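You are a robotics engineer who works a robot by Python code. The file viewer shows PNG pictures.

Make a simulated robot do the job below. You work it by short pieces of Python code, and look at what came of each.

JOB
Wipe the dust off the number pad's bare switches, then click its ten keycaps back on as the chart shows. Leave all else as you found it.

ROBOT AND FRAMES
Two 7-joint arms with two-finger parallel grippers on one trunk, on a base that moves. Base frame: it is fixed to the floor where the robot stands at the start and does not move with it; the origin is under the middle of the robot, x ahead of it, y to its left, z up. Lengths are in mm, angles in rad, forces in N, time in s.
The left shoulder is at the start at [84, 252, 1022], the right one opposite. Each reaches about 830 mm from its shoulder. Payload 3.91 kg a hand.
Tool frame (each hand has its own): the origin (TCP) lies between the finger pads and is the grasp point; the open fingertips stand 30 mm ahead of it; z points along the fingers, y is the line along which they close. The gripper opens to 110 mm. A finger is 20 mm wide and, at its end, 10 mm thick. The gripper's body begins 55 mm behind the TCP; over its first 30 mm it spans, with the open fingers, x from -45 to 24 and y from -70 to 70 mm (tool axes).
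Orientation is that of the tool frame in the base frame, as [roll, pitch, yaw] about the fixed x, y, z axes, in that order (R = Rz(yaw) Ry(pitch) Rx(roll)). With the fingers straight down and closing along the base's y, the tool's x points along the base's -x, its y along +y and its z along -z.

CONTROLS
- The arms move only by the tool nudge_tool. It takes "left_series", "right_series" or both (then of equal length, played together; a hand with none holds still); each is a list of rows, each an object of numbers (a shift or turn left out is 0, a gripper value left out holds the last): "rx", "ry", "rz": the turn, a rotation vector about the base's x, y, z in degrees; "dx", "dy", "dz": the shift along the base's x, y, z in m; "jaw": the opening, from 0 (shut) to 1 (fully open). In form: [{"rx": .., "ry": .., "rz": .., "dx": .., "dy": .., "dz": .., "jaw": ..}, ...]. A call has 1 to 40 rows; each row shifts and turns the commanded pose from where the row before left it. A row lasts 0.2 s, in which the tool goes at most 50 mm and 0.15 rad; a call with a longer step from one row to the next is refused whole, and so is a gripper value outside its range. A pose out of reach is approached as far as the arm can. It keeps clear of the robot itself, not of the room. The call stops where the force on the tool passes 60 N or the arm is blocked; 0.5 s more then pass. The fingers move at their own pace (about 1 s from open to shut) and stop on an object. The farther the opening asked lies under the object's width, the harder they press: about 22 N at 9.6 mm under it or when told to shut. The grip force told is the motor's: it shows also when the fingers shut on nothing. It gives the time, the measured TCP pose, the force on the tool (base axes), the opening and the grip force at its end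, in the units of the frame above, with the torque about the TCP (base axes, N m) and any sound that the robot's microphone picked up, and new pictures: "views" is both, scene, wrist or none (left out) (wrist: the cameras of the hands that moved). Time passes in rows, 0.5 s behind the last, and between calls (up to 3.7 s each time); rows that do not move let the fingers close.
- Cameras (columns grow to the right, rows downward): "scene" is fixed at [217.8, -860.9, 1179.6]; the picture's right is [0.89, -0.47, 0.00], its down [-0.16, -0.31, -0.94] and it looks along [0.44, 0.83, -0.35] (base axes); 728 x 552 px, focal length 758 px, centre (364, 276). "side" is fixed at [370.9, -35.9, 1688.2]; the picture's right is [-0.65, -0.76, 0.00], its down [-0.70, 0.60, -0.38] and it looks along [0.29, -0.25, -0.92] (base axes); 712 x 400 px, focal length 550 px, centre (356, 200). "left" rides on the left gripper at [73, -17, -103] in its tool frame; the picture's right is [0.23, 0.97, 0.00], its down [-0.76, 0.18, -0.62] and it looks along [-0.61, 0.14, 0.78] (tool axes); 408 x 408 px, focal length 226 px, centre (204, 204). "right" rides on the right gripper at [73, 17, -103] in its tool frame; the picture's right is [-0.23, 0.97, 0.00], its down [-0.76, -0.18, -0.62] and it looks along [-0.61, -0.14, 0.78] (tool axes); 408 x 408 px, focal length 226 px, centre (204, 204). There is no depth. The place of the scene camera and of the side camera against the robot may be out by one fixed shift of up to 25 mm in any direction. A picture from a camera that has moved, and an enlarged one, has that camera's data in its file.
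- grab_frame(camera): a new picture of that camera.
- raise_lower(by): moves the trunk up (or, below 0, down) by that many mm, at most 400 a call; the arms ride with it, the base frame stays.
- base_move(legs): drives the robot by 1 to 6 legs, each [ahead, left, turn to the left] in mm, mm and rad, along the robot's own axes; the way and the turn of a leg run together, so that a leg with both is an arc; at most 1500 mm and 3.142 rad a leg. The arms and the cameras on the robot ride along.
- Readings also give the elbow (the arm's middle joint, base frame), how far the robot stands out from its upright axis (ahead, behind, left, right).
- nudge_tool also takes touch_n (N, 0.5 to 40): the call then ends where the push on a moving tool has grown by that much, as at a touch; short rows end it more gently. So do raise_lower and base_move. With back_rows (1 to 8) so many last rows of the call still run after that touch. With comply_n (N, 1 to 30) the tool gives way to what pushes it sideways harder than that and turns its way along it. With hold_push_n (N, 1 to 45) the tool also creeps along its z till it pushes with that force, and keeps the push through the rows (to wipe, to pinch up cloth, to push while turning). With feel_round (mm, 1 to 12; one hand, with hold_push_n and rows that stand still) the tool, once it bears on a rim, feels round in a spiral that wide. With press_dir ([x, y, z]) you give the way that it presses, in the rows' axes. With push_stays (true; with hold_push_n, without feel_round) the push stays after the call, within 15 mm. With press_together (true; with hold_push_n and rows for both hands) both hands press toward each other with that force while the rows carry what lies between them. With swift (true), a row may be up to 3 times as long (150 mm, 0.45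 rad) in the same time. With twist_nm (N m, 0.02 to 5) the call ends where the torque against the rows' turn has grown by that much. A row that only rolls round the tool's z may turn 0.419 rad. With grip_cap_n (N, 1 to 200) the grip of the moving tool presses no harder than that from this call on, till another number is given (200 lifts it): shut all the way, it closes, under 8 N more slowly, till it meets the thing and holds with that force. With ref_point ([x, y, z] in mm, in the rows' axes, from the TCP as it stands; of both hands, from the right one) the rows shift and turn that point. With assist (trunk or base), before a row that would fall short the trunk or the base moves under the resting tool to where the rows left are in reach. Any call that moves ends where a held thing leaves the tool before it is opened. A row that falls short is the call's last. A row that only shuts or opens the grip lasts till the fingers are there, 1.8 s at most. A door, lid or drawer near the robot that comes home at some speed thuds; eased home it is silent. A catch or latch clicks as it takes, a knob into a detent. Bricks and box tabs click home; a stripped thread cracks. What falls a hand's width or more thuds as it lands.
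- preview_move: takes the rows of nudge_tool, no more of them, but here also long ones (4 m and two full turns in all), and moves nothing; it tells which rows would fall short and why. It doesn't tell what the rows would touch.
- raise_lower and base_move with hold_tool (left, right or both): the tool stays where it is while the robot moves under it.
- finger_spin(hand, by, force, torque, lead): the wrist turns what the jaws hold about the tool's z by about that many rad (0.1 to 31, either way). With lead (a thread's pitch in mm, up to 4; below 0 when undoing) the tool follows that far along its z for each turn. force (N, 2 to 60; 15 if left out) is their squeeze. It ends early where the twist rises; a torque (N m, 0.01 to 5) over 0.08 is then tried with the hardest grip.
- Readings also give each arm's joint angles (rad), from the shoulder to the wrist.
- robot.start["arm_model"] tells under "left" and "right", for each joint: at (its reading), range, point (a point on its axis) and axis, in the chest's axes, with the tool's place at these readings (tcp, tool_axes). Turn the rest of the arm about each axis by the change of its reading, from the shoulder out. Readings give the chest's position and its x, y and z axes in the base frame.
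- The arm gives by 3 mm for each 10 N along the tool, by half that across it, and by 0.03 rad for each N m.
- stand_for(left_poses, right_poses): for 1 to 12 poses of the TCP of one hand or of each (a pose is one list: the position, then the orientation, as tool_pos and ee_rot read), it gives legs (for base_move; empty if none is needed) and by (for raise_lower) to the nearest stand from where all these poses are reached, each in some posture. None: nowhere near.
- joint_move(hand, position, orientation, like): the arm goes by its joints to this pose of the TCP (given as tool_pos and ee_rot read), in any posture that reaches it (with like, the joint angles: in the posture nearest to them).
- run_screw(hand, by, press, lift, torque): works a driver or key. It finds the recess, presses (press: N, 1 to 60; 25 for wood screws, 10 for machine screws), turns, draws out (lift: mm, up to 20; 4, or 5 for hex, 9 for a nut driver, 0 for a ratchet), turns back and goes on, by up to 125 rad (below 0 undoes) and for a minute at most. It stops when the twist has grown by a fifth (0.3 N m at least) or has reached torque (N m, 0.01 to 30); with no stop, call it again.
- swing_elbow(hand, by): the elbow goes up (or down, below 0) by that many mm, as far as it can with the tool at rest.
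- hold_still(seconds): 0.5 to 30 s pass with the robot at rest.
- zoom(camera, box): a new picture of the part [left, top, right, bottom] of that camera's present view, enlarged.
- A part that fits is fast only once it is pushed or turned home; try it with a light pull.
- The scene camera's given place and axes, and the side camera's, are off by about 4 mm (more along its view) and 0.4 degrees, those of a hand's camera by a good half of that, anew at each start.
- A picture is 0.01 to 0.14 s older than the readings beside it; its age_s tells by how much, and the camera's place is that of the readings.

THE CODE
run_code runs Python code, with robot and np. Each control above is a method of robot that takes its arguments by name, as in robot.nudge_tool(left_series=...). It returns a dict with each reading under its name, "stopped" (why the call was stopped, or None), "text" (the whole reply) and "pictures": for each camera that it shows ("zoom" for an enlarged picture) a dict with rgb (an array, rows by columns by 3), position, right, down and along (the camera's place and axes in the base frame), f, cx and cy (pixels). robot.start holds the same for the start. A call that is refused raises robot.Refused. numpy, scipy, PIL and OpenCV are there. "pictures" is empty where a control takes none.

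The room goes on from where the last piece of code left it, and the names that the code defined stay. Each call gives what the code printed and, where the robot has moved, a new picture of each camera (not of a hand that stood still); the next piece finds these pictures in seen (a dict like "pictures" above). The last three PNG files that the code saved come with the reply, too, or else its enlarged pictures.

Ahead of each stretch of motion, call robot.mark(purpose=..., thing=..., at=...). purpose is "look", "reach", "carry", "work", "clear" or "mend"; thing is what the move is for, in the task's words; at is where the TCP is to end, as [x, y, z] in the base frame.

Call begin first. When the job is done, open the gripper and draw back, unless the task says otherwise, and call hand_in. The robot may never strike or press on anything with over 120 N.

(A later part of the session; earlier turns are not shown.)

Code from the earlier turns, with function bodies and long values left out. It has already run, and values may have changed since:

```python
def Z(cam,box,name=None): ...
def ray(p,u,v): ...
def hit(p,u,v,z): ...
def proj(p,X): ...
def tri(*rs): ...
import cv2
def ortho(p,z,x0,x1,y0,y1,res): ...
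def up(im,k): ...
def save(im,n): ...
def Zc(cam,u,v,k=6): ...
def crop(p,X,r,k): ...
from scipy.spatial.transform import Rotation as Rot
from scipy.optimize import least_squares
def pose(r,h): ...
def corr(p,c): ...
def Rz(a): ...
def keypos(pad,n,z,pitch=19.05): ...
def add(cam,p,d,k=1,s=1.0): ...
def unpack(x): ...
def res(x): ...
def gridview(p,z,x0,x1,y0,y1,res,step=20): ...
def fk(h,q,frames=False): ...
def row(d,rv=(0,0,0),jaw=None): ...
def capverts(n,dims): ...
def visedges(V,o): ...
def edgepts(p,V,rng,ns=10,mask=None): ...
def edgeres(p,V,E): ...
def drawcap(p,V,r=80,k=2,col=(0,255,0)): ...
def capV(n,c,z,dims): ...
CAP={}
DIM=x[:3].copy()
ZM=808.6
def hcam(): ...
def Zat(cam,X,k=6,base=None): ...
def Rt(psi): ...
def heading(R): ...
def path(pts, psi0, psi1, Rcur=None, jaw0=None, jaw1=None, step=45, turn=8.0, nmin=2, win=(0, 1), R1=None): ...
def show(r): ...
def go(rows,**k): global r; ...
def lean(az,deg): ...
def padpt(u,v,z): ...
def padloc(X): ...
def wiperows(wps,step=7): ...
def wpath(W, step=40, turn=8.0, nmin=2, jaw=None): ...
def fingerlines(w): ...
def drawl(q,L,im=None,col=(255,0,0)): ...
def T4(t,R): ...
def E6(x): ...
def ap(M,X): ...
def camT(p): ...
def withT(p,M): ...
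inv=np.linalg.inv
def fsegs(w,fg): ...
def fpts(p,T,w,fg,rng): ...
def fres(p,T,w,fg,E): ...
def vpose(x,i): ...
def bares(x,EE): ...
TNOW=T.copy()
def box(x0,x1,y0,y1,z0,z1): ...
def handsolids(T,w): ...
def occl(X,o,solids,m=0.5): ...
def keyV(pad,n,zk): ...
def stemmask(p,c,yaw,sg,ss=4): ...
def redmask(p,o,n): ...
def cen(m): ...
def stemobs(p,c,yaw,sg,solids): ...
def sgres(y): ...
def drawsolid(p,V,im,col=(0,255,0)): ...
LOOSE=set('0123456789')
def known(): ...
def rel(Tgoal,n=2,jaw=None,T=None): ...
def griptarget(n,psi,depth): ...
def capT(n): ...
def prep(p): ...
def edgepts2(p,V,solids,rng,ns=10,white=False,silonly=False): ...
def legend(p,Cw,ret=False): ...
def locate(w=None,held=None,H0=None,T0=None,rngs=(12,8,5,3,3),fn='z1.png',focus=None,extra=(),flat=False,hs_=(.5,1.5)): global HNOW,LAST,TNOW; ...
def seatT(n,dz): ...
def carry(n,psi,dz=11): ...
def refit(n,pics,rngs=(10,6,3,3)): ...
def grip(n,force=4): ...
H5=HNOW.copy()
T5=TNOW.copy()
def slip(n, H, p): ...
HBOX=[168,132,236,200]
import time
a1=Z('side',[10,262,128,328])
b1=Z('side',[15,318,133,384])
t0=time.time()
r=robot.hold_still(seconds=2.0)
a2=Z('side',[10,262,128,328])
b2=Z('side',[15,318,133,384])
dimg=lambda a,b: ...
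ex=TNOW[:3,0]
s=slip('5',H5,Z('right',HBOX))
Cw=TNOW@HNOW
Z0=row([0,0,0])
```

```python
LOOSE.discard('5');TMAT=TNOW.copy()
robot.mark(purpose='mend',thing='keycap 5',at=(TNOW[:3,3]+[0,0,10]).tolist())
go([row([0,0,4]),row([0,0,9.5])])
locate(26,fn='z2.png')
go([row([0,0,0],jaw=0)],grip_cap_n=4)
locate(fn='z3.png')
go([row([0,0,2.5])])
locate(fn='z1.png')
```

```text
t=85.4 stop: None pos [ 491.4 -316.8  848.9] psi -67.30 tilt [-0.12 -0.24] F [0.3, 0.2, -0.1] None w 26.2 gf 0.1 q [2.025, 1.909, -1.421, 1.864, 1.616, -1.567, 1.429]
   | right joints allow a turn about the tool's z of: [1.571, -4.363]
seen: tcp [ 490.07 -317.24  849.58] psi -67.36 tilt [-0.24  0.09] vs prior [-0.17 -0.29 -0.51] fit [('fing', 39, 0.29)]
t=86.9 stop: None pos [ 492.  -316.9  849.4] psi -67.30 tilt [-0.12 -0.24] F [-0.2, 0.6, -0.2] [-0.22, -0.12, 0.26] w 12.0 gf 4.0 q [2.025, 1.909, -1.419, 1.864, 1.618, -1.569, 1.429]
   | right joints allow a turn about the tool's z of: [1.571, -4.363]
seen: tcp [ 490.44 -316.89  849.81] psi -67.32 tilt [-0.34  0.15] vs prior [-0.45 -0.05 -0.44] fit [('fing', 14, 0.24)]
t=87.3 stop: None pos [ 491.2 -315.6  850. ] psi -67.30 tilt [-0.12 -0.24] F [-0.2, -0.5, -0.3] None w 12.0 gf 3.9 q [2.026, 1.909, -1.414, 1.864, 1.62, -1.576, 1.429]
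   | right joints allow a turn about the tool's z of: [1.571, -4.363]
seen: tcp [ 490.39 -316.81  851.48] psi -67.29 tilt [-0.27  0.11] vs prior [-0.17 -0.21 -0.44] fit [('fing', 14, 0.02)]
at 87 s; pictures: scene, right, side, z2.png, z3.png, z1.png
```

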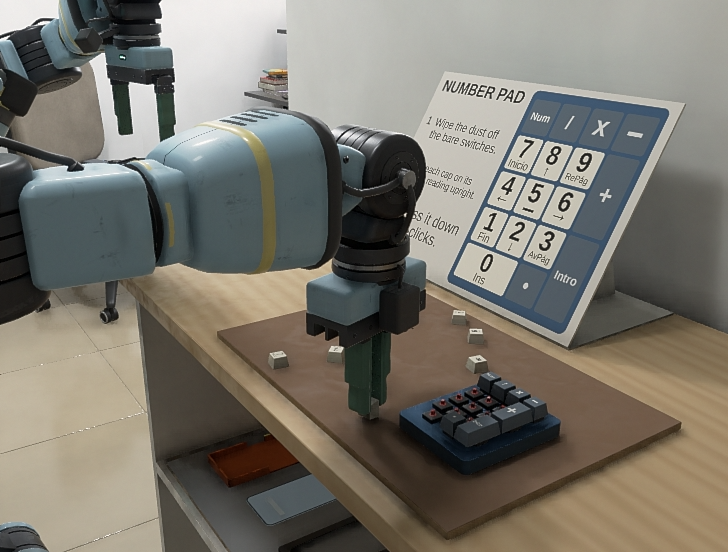

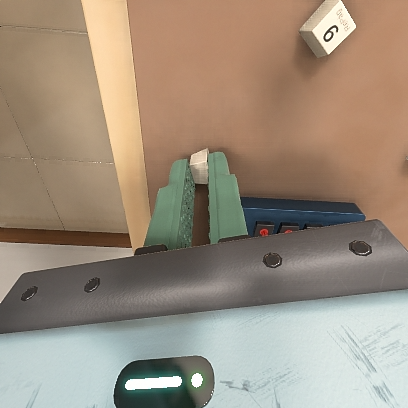

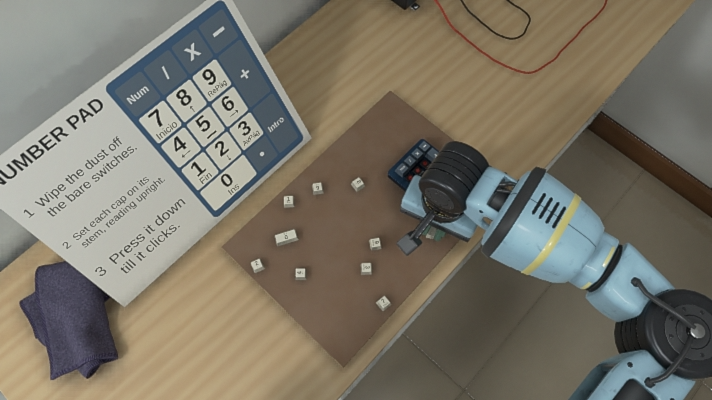

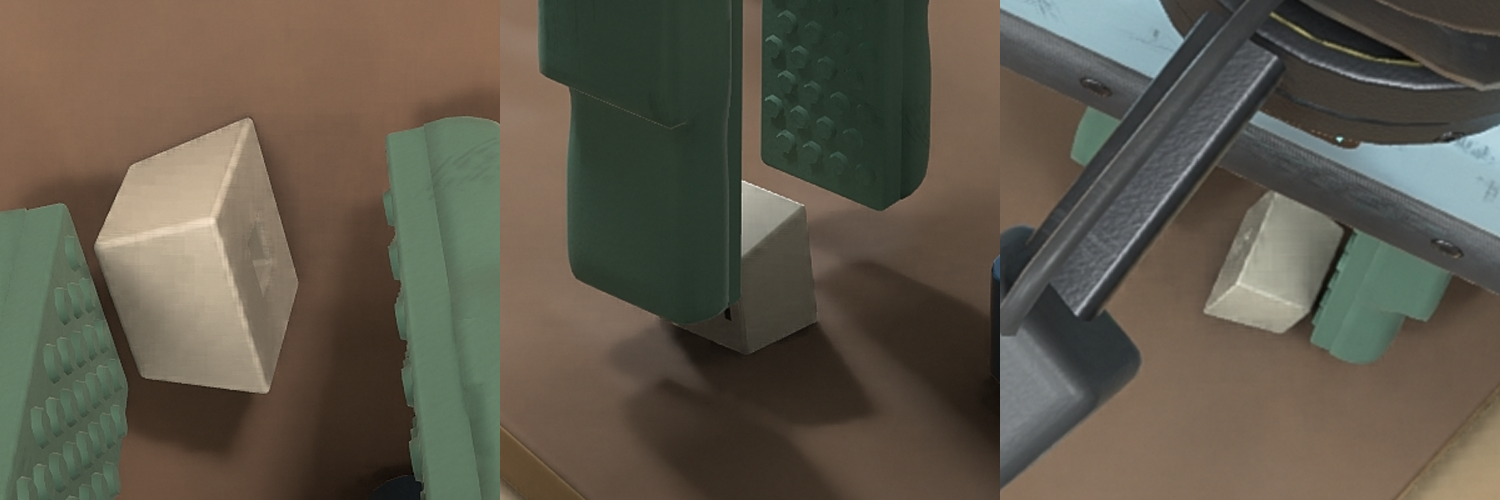

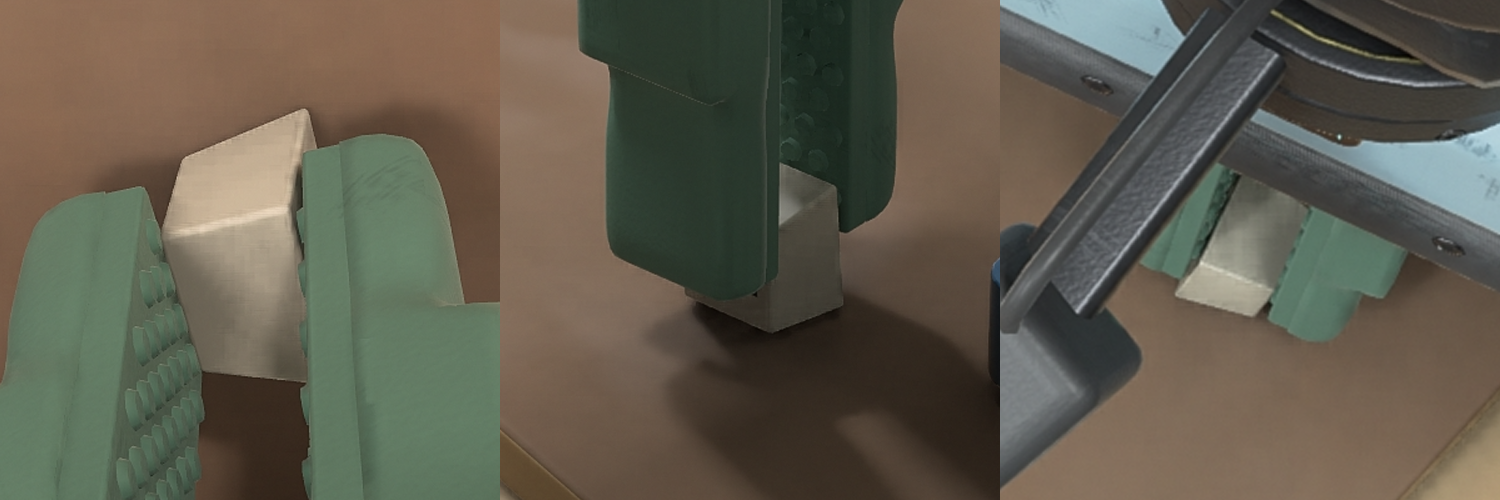

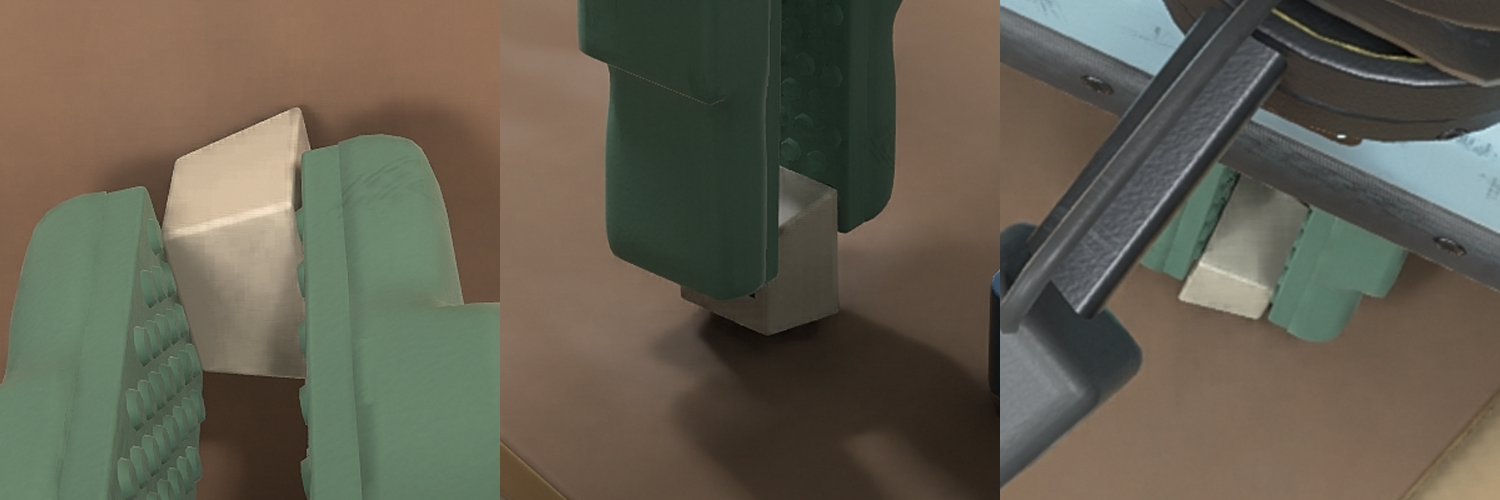

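```python
def fitfree(n,C0,rngs=(20,14,8,5,3,3),fn='z1.png',ps_=(3,10),silonly=False):
    pics=[LAST['hz'],LAST['fp'][0],LAST['fp'][1]];hs=handsolids(TNOW,r['right_gripper_width']);x=np.zeros(6)
    for rng in rngs:
        V=ap(C0@E6(x),capverts(n,DIM));E=[edgepts2(p,V,hs,rng*s,14,True,silonly) for p,s in zip(pics,(1,1,.6))]
        def f(x):
            o=np.concatenate([edgeres(p,ap(C0@E6(x),capverts(n,DIM)),e) for p,e in zip(pics,E)]);c=max(.7,rng/4)
            return np.r_[np.sign(o)*c*np.sqrt(np.log1p((o/c)**2)),x[:3]/ps_[0],x[3:]/np.radians(ps_[1])]
        s_=least_squares(f,x,x_scale=[1,1,1,.1,.1,.1]);x=s_.x
    Cw=C0@E6(x);H=inv(TNOW)@Cw;print('fit',np.median(np.abs(s_.fun)).round(2),[len(e) for e in E],'in tool\n',H[:3].round(3),'\nverts over mat',ap(Cw,capverts(n,DIM))[:,2]-ZM)
    if fn: save(np.hstack([cv2.resize(drawcap(p,ap(Cw,capverts(n,DIM)),rr,250/rr),(500,500)) for p,rr in zip(pics,(150,150,100))]),fn)
    return Cw
def lying(y,z,x=-2,tilt=0):
    Rl=np.array([[-1,0,0],[0,0,-1],[0,-1,0.]]).T
    return T4([x,y,z],Rot.from_euler('x',np.radians(tilt)).as_matrix()@Rl)
print(np.linalg.det(lying(0,0)[:3,:3]))
locate(fn=None)
CL=fitfree('5',TNOW@lying(5.7,32.5,-2.5,-3))
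print(np.degrees(np.arcsin((inv(TNOW)@CL)[2,2])))
```

```text
1.0
seen: tcp [ 490.37 -316.83  851.44] psi -67.29 tilt [-0.27  0.11] vs prior [-0.19 -0.22 -0.48] fit [('fing', 15, 0.23)]
fit 0.23 [55, 53, 34] in tool
 [[-1.   -0.03 -0.01 -0.26]
 [ 0.01 -0.06 -1.    5.76]
 [ 0.02 -1.    0.06 32.16]] 
verts over mat [19.26 19.75  2.07  1.58 16.74 17.13  3.21  2.82]
3.6728601014613322
at 87 s; pictures: z1.png
```

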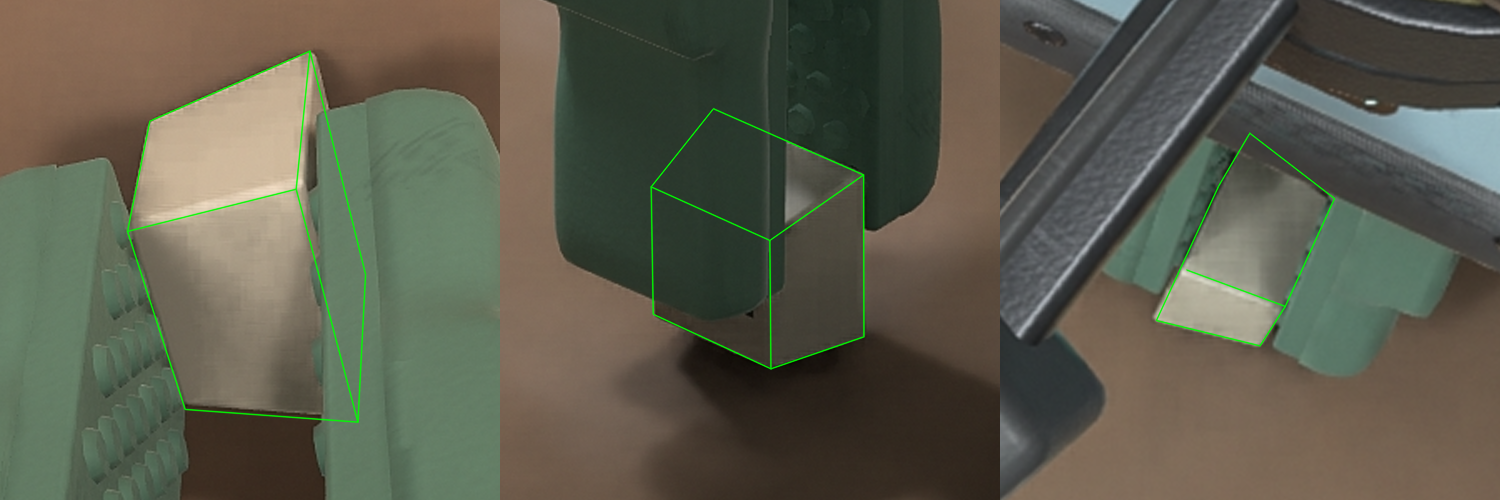

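```python
r=robot.hold_still(seconds=1.0);show(r);HL=inv(TNOW)@CL
locate(fn=None);CL=fitfree('5',TNOW@HL,fn='z2.png');HL=inv(TNOW)@CL
dz=-(ap(CL,capverts('5',DIM))[:,2].min()-ZM)-2.0
robot.mark(purpose='mend',thing='keycap 5',at=(TNOW[:3,3]+[0,0,dz]).tolist())
go([row([0,0,dz/2]),row([0,0,dz/2]),Z0,Z0,Z0,Z0,Z0])
locate(fn=None);CL=fitfree('5',TNOW@HL);HL=inv(TNOW)@CL
```

```text
t=88.3 stop: None pos [ 491.3 -315.7  850. ] psi -67.30 tilt [-0.12 -0.24] F [-0.5, -0.3, -0.9] [0.15, 0.17, -0.27] w 12.0 gf 4.3 q [2.026, 1.909, -1.414, 1.864, 1.62, -1.576, 1.429]
seen: tcp [ 490.5  -316.66  851.85] psi -67.29 tilt [-0.26  0.11] vs prior [-0.17  0.05 -0.07] fit [('fing', 14, 0.19)]
fit 0.16 [55, 50, 33] in tool
 [[-1.   -0.02 -0.01 -0.3 ]
 [ 0.01 -0.05 -1.    5.73]
 [ 0.02 -1.    0.05 32.22]] 
verts over mat [19.63 20.08  2.39  1.94 17.24 17.6   3.66  3.3 ]
t=89.8 stop: None pos [ 491.3 -315.3  849.5] psi -67.30 tilt [-0.07 -0.22] F [-0.4, 0.5, 3.8] [-0.57, -0.34, 3.49] w 12.0 gf 3.6 q [2.023, 1.909, -1.419, 1.864, 1.618, -1.566, 1.429]
   | right joints allow a turn about the tool's z of: [1.571, -4.363]
seen: tcp [ 490.35 -317.11  850.15] psi -67.33 tilt [-0.19  0.15] vs prior [-0.46 -0.01 -0.39] fit [('fing', 14, 0.24)]
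fit 0.58 [56, 49, 38] in tool
 [[-1.   -0.03  0.01 -0.27]
 [-0.   -0.07 -1.    5.91]
 [ 0.03 -1.    0.07 32.21]] 
verts over mat [17.87 18.44  0.77  0.2  15.26 15.71  1.79  1.34]
at 90 s; pictures: scene, side, z2.png, z1.png
```

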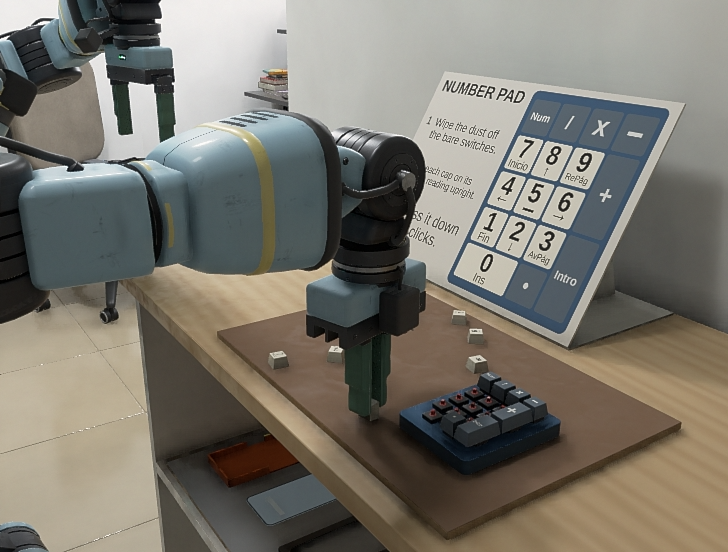

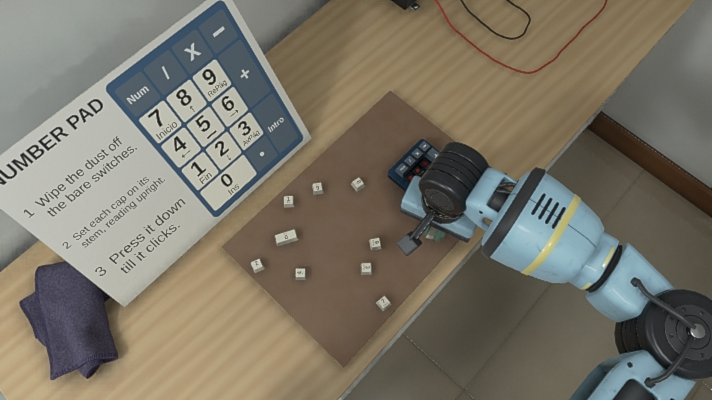

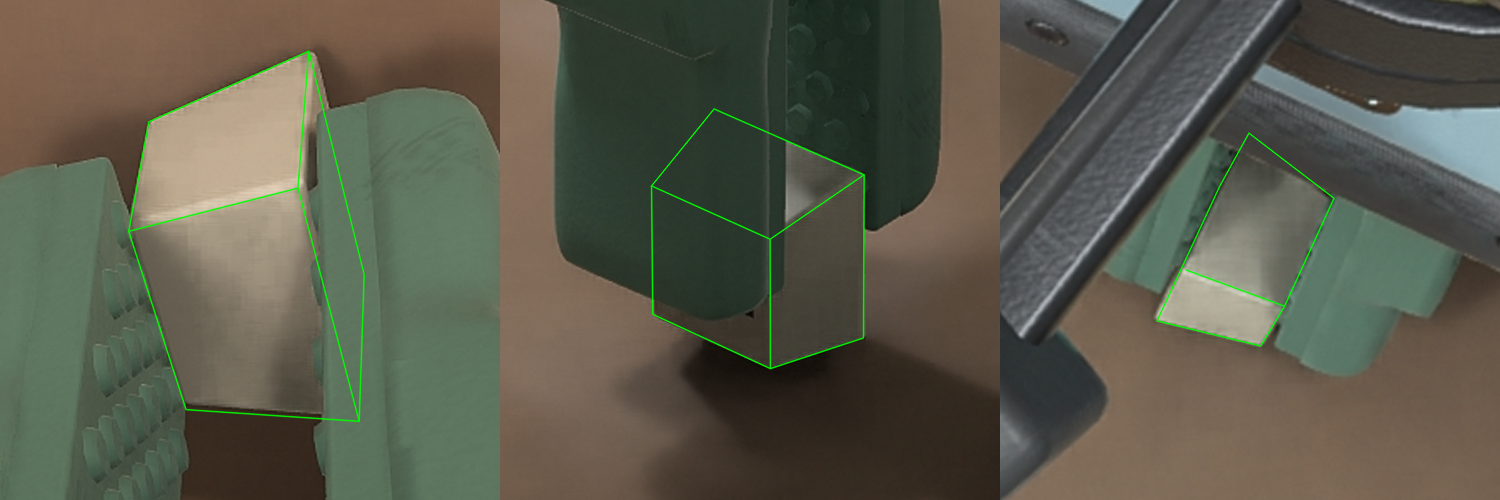

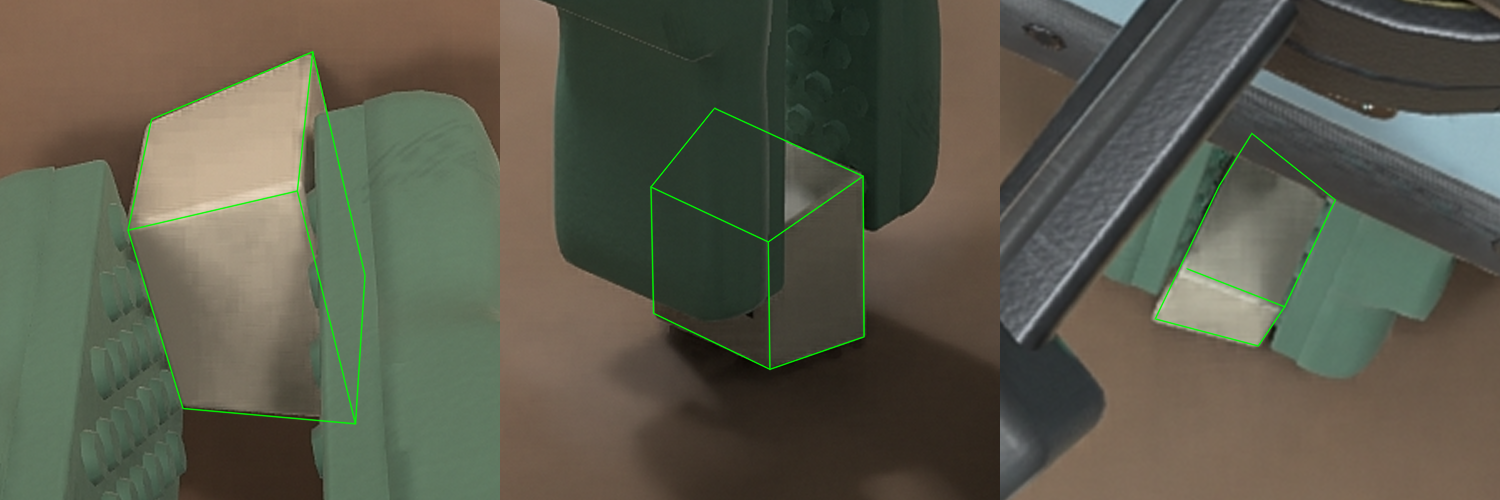

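```python
ey=TNOW[:3,1].copy();ey[2]=0;ez=np.array([0,0,1.])
robot.mark(purpose='mend',thing='keycap 5',at=(TNOW[:3,3]+19.5*ey+6*ez).tolist())
go([row([0,0,2.0]),Z0,row([0,0,0],jaw=26/110)],grip_cap_n=200)
locate(26,fn=None);CL=fitfree('5',CL,fn='z2.png')
V=ap(inv(TNOW)@CL,capverts('5',DIM));print(V.round(1),'tip over mat',TNOW[2,3]-838.9)
```

```text
t=90.7 stop: None pos [ 491.3 -315.3  849.5] psi -67.30 tilt [ 0.1  -0.33] F [0.4, 0.4, -0.4] [0.01, -0.22, -0.53] w 25.7 gf 0.1 q [2.023, 1.911, -1.417, 1.866, 1.618, -1.566, 1.429]
   | right joints allow a turn about the tool's z of: [1.571, -4.363]
seen: tcp [ 490.39 -316.89  850.02] psi -67.29 tilt [-0.09  0.09] vs prior [-0.47  0.16 -0.52] fit [('fing', 39, 0.26)]
fit 0.42 [126, 60, 95] in tool
 [[-1.    0.01  0.01 -0.28]
 [-0.01 -0.16 -0.99  5.2 ]
 [-0.01 -0.99  0.16 32.48]] 
verts over mat [17.78 17.58  0.1   0.29 14.07 13.92  0.14  0.29]
[[-9.   3.7 23.6]
 [ 8.7  3.9 23.8]
 [ 8.5  6.7 41.3]
 [-9.3  6.5 41.1]
 [-7.1 -7.2 27.3]
 [ 6.9 -7.1 27.5]
 [ 6.7 -4.8 41.3]
 [-7.3 -5.  41.1]] tip over mat 11.119006088475885
at 91 s; pictures: scene, right, side, z2.png
```

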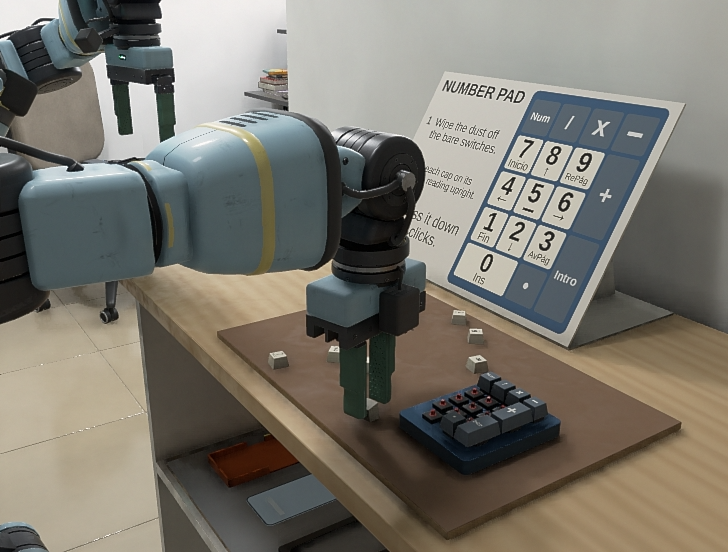

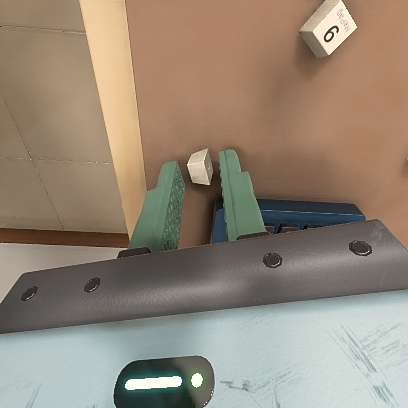

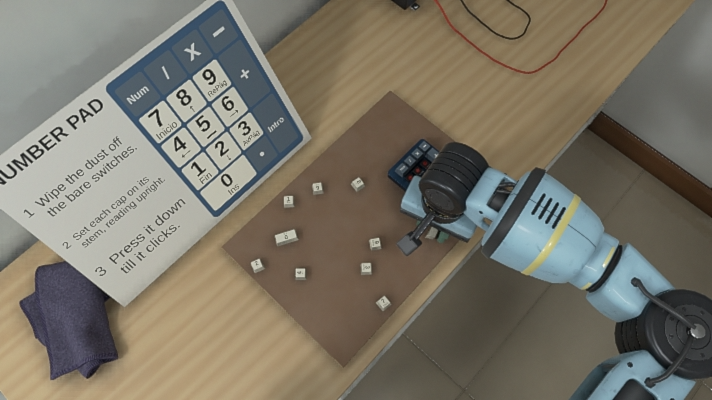

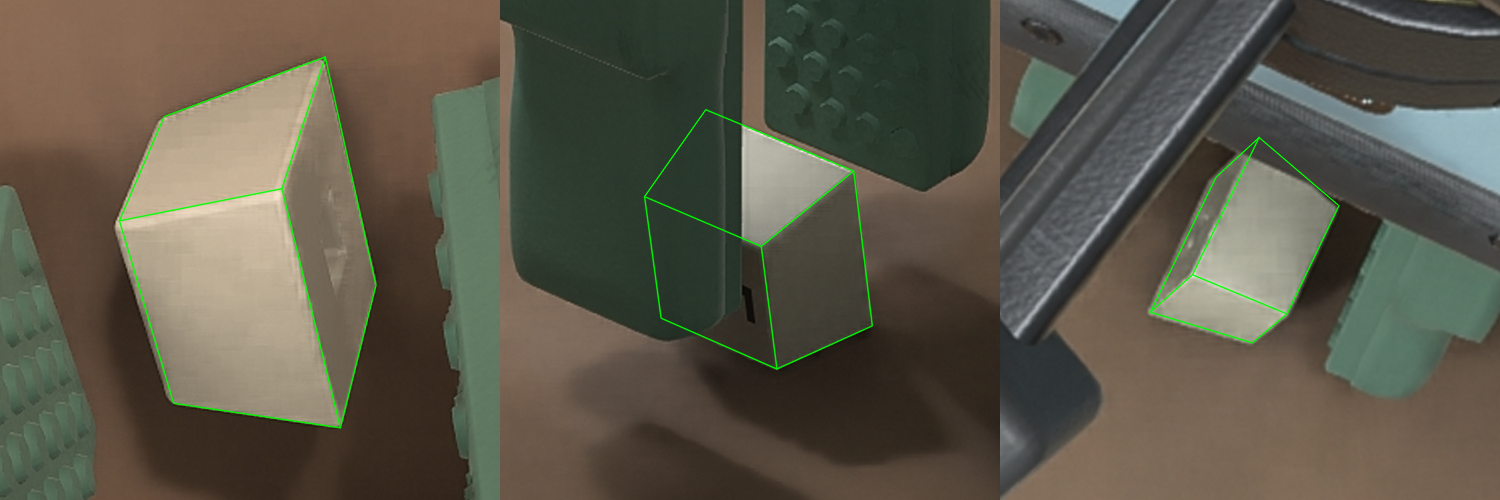

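```python
steps=[(3,0),(2.6,0.1),(2.4,1.7),(2.7,1.7),(3.1,1.2),(3.2,.6),(2.6,.1)]
robot.mark(purpose='mend',thing='keycap 5',at=(TNOW[:3,3]+19.6*ey+5.4*ez).tolist())
Cg=TNOW[:3,3]+15.5*ey
go([row(a*ey+b*ez) for a,b in steps]+[Z0])
locate(26)
CAP['5']=np.r_[Cg[:2],CAP['5'][2]]
```

```text
t=92.6 stop: None pos [ 508.3 -309.6  854.7] psi -67.30 tilt [ 0.05 -0.35] F [-0.2, 0.1, 0.0] None w 25.7 gf 0.0 q [2.016, 1.852, -1.388, 1.824, 1.616, -1.592, 1.449]
   | right joints allow a turn about the tool's z of: [1.571, -4.363]
seen: tcp [ 509.19 -309.28  855.71] psi -67.35 tilt [-0.14  0.12] vs prior [0.36 0.23 0.15] fit [('9', 88, 0.32), ('fing', 40, 0.49)]
at 93 s; pictures: scene, right, side, z1.png
```

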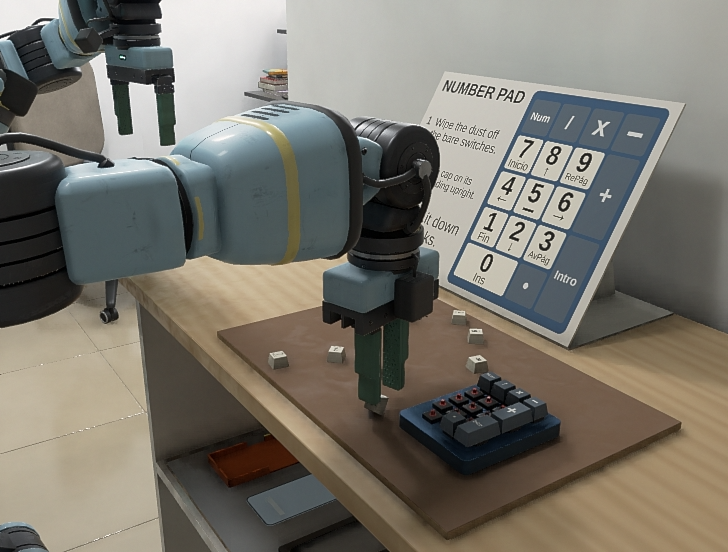

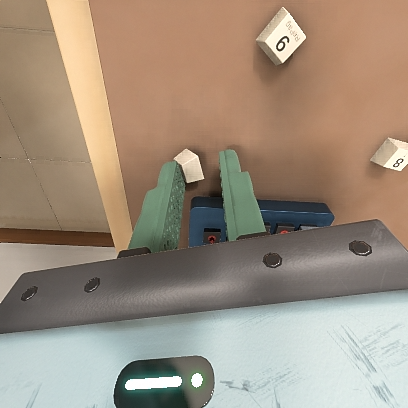

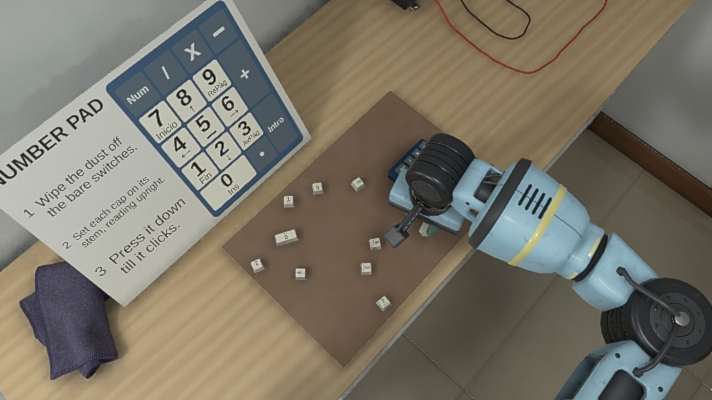

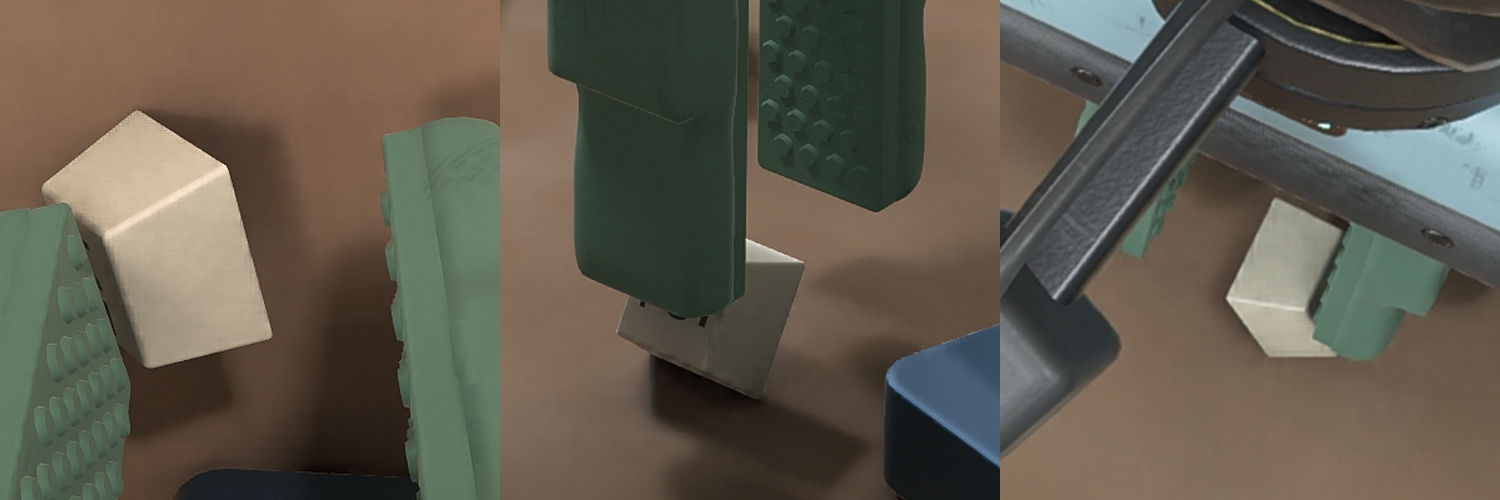

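```python
CL=fitfree('5',TNOW@lying(0,39.4,-.3,30),rngs=(30,20,14,8,5,3,3))
H=inv(TNOW)@CL;V=ap(H,capverts('5',DIM));print(V.round(1),'theta',-np.degrees(np.arcsin(H[2,2])))
```

```text
fit 0.33 [91, 63, 72] in tool
 [[-1.   -0.03 -0.02  0.11]
 [ 0.    0.47 -0.89 -4.2 ]
 [ 0.04 -0.89 -0.46 39.37]] 
verts over mat [15.22 15.94  0.28 -0.44 18.93 19.51  7.16  6.59]
[[ -9.   -0.1  31.9]
 [  8.7  -0.1  31.2]
 [  9.3  -8.3  46.9]
 [ -8.5  -8.3  47.5]
 [ -7.3 -11.   28.2]
 [  6.6 -11.   27.6]
 [  7.1 -17.5  40. ]
 [ -6.9 -17.5  40.5]] theta 27.660262457146302
at 93 s; pictures: z1.png
```

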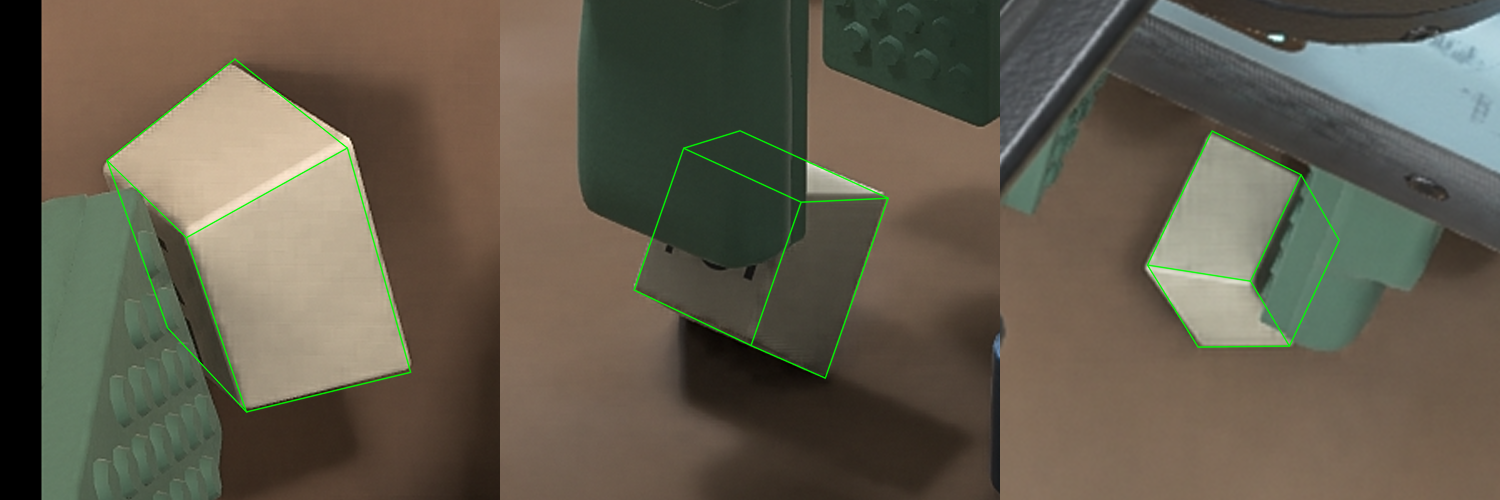

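```python
Cg=TNOW[:3,3]+1.5*ey
robot.mark(purpose='mend',thing='keycap 5',at=(TNOW[:3,3]+5*ey-1.2*ez).tolist())
go([row(1.7*ey-.5*ez),row(1.7*ey-.4*ez),row(1.6*ey-.3*ez),Z0,Z0])
locate(26)
```

```text
t=93.8 stop: None pos [ 514.  -306.8  854.2] psi -67.30 tilt [ 0.05 -0.35] F [0.1, 0.1, 0.6] [0.05, 0.04, 0.38] w 25.7 gf 0.1 q [2.012, 1.84, -1.386, 1.817, 1.614, -1.588, 1.454]
   | right joints allow a turn about the tool's z of: [1.396, -4.363]
seen: tcp [ 513.44 -307.57  854.42] psi -67.32 tilt [-0.12  0.06] vs prior [ 0.67 -0.08 -0.55] fit [('9', 90, 0.41), ('fing', 39, 0.52)]
at 94 s; pictures: scene, right, side, z1.png
```

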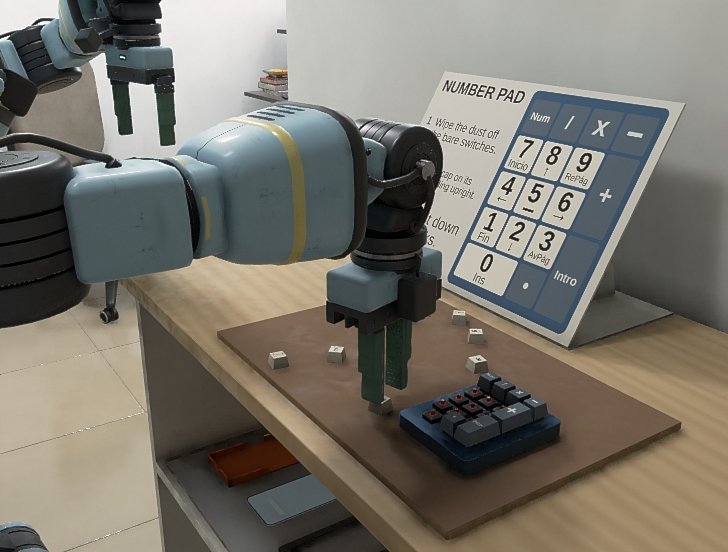

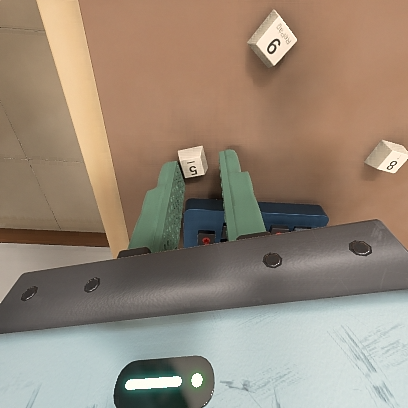

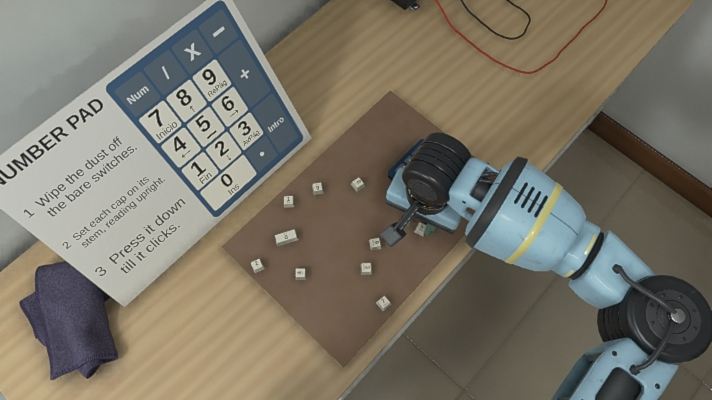

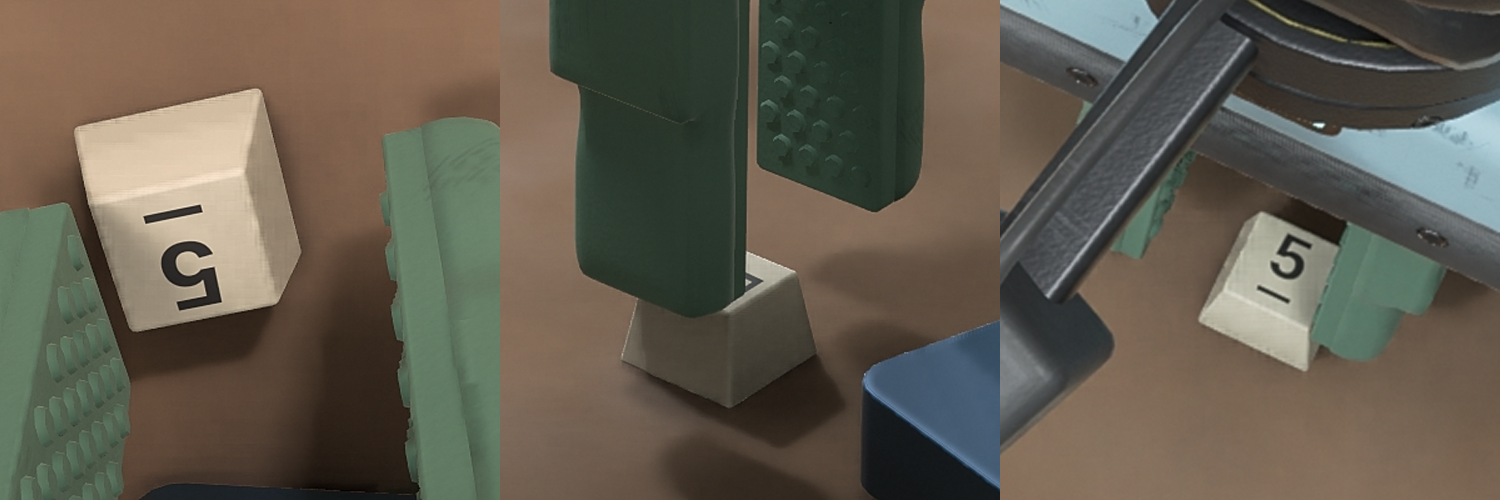

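```python
CAP['5']=np.r_[(TNOW[:3,3]-5.5*ey)[:2],CAP['5'][2]]
refit('5',[LAST['hz'],LAST['fp'][0],LAST['fp'][1]],(24,16,10,6,3,3));LOOSE.add('5')
locate(26,focus=('c','5'),fn='z2.png')
G=griptarget('5',np.degrees(CAP['5'][2]),6.0)
robot.mark(purpose='mend',thing='keycap 5',at=G[:3,3].tolist())
d=G[:3,3]-TNOW[:3,3];rv=np.degrees(Rot.from_matrix(G[:3,:3]@TNOW[:3,:3].T).as_rotvec());print(d,rv)
go([row([d[0],d[1],-2],rv),row([0,0,(d[2]+2)*.6]),row([0,0,(d[2]+2)*.4])])
locate(26,focus=('c','5'),fn=None)
grip('5',8)
r=robot.hold_still(seconds=0.6);show(r)
```

```text
5 moved [-0.52  0.06 -0.52] 0.4721873835717714
seen: tcp [ 513.46 -307.57  854.41] psi -67.31 tilt [-0.11  0.06] vs prior [ 0.68 -0.08 -0.57] fit [('5', 87, 0.31), ('9', 90, 0.41), ('fing', 39, 0.51)]
[ -5.61  -2.05 -10.43] [-0.06 -0.11 -0.26]
t=94.7 stop: None pos [ 508.8 -310.   842.9] psi -67.30 tilt [ 0.05 -0.35] F [0.2, 0.3, 1.0] None w 25.7 gf 0.1 q [1.997, 1.857, -1.408, 1.829, 1.613, -1.552, 1.447]
   | right joints allow a turn about the tool's z of: [1.396, -4.363]
seen: tcp [ 507.76 -309.96  844.78] psi -67.31 tilt [-0.16  0.16] vs prior [0.02 0.38 0.05] fit [('5', 88, 0.17), ('9', 87, 0.45), ('fing', 38, 0.5)]
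depth before 5.21
t=96.2 stop: None pos [ 507.5 -309.9  844.3] psi -67.30 tilt [ 0.05 -0.35] F [0.1, -0.2, 1.2] [0.03, -0.12, 0.83] w 15.0 gf 5.7 q [1.997, 1.857, -1.407, 1.829, 1.613, -1.553, 1.447]
   | right joints allow a turn about the tool's z of: [1.396, -4.363]
seen: tcp [ 507.55 -309.89  845.11] psi -67.33 tilt [-0.15  0.03] vs prior [ 0.67  0.15 -0.68] fit [('9', 82, 0.3), ('fing', 13, 0.23), ('heldH', 42, 0.22), ('heldS', 30, 0.03), ('leg', 2, 0.15)]
  cap in tool [ 0.08 -0.04 36.5 ] depth 4.88 tilt [ 0.08 -0.13] | world yaw -67.26 tilt [-0. -0.] | from seat (u,v,z) [-52.02  70.25 -21.06]
t=96.8 stop: None pos [ 507.4 -309.9  844.3] psi -67.30 tilt [ 0.05 -0.35] F [-0.2, -0.4, 2.8] [0.32, 0.24, 2.45] w 15.0 gf 6.6 q [1.997, 1.857, -1.407, 1.829, 1.613, -1.553, 1.449]
at 97 s; pictures: scene, right, side, z2.png, z1.png
```

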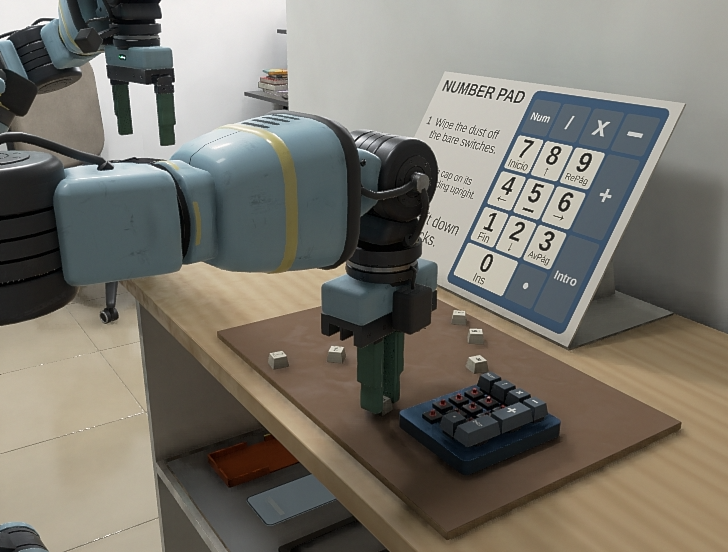

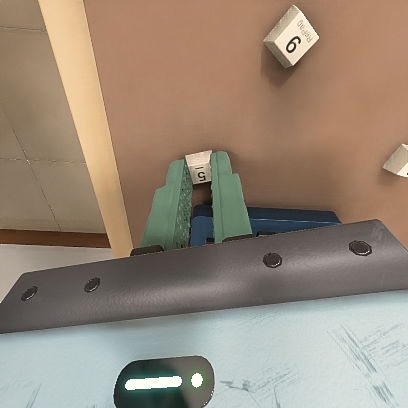

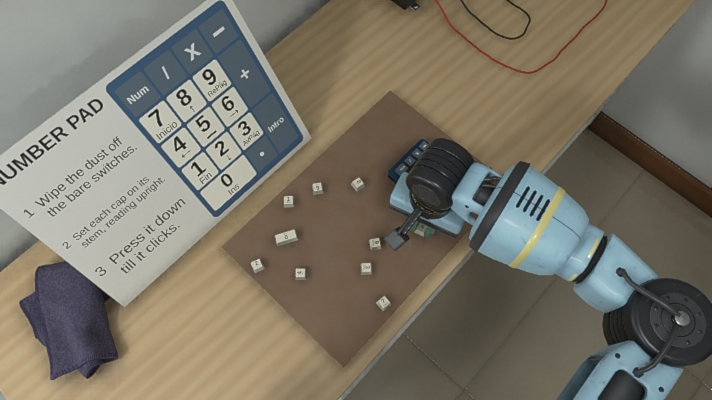

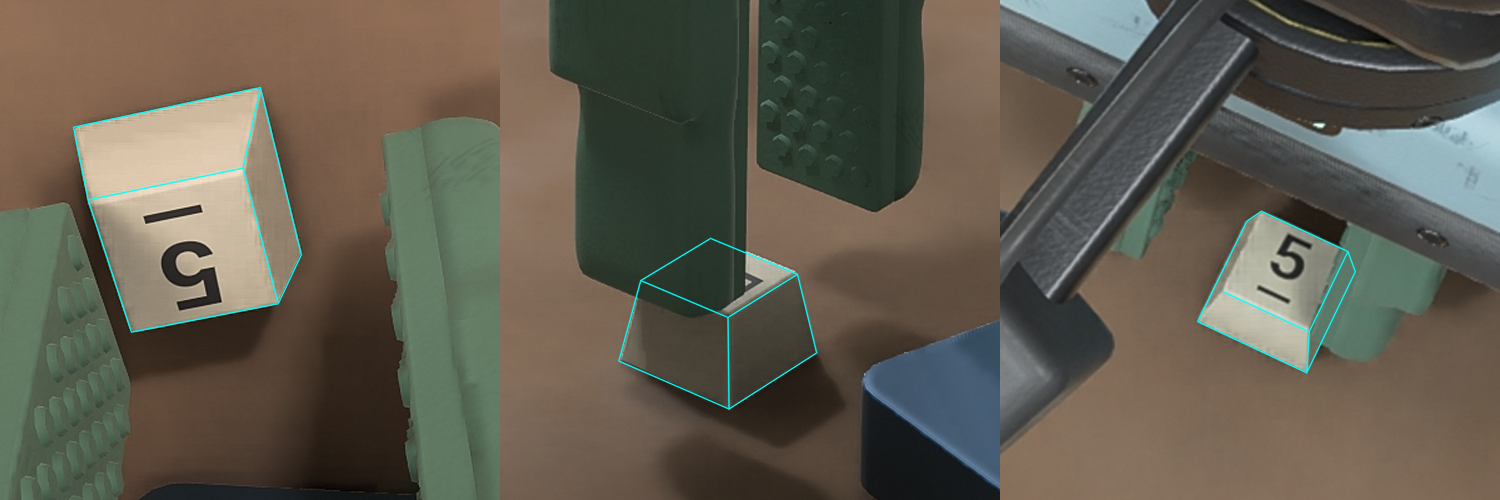

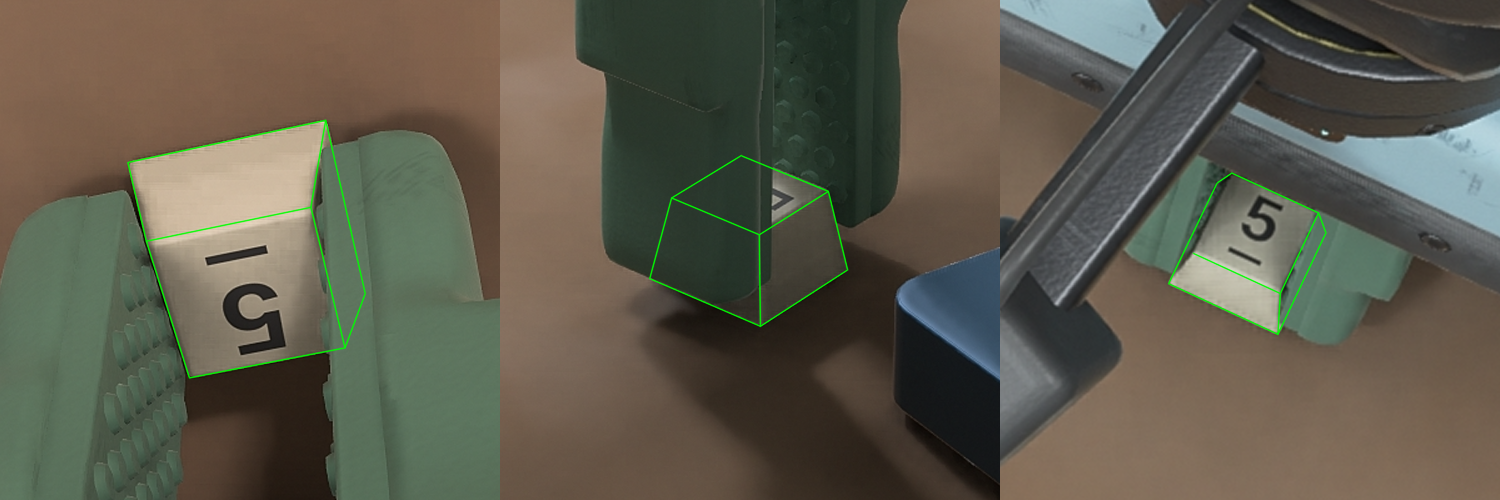

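```python
Cw=TNOW@HNOW;CAP['5']=np.r_[Cw[:2,3],np.arctan2(Cw[1,0],Cw[0,0])];LOOSE.add('5')
robot.mark(purpose='mend',thing='keycap 5',at=(TNOW[:3,3]+[0,0,-1]).tolist())
go([row([0,0,0],jaw=26/110),row([0,0,9]),row([0,0,7],[0,0,8])]+[row([0,0,0],[0,0,18.5])]*4+[row([0,0,-6],[0,0,8])],grip_cap_n=200)
locate(26,focus=('c','5'),fn='z1.png')
```

```text
t=99.0 stop: None pos [ 509.1 -308.8  852.5] psi 22.61 tilt [0.25 0.  ] F [-1.3, -0.3, -0.6] None w 26.1 gf 0.0 q [2.011, 1.857, -1.389, 1.827, 1.62, -1.58, -0.124]
   | right joints allow a turn about the tool's z of: [3.142, -2.793]
seen: tcp [ 508.26 -310.01  854.42] psi 21.37 tilt [0.23 0.22] vs prior [-0.55  0.16  0.66] fit [('5', 84, 0.88), ('9', 90, 0.18), ('.', 64, 0.48), ('I', 72, 0.33), ('3', 89, 0.46), ('+', 63, 0.18), ('fing', 40, 0.95)]
at 99 s; pictures: scene, right, side, z1.png
```

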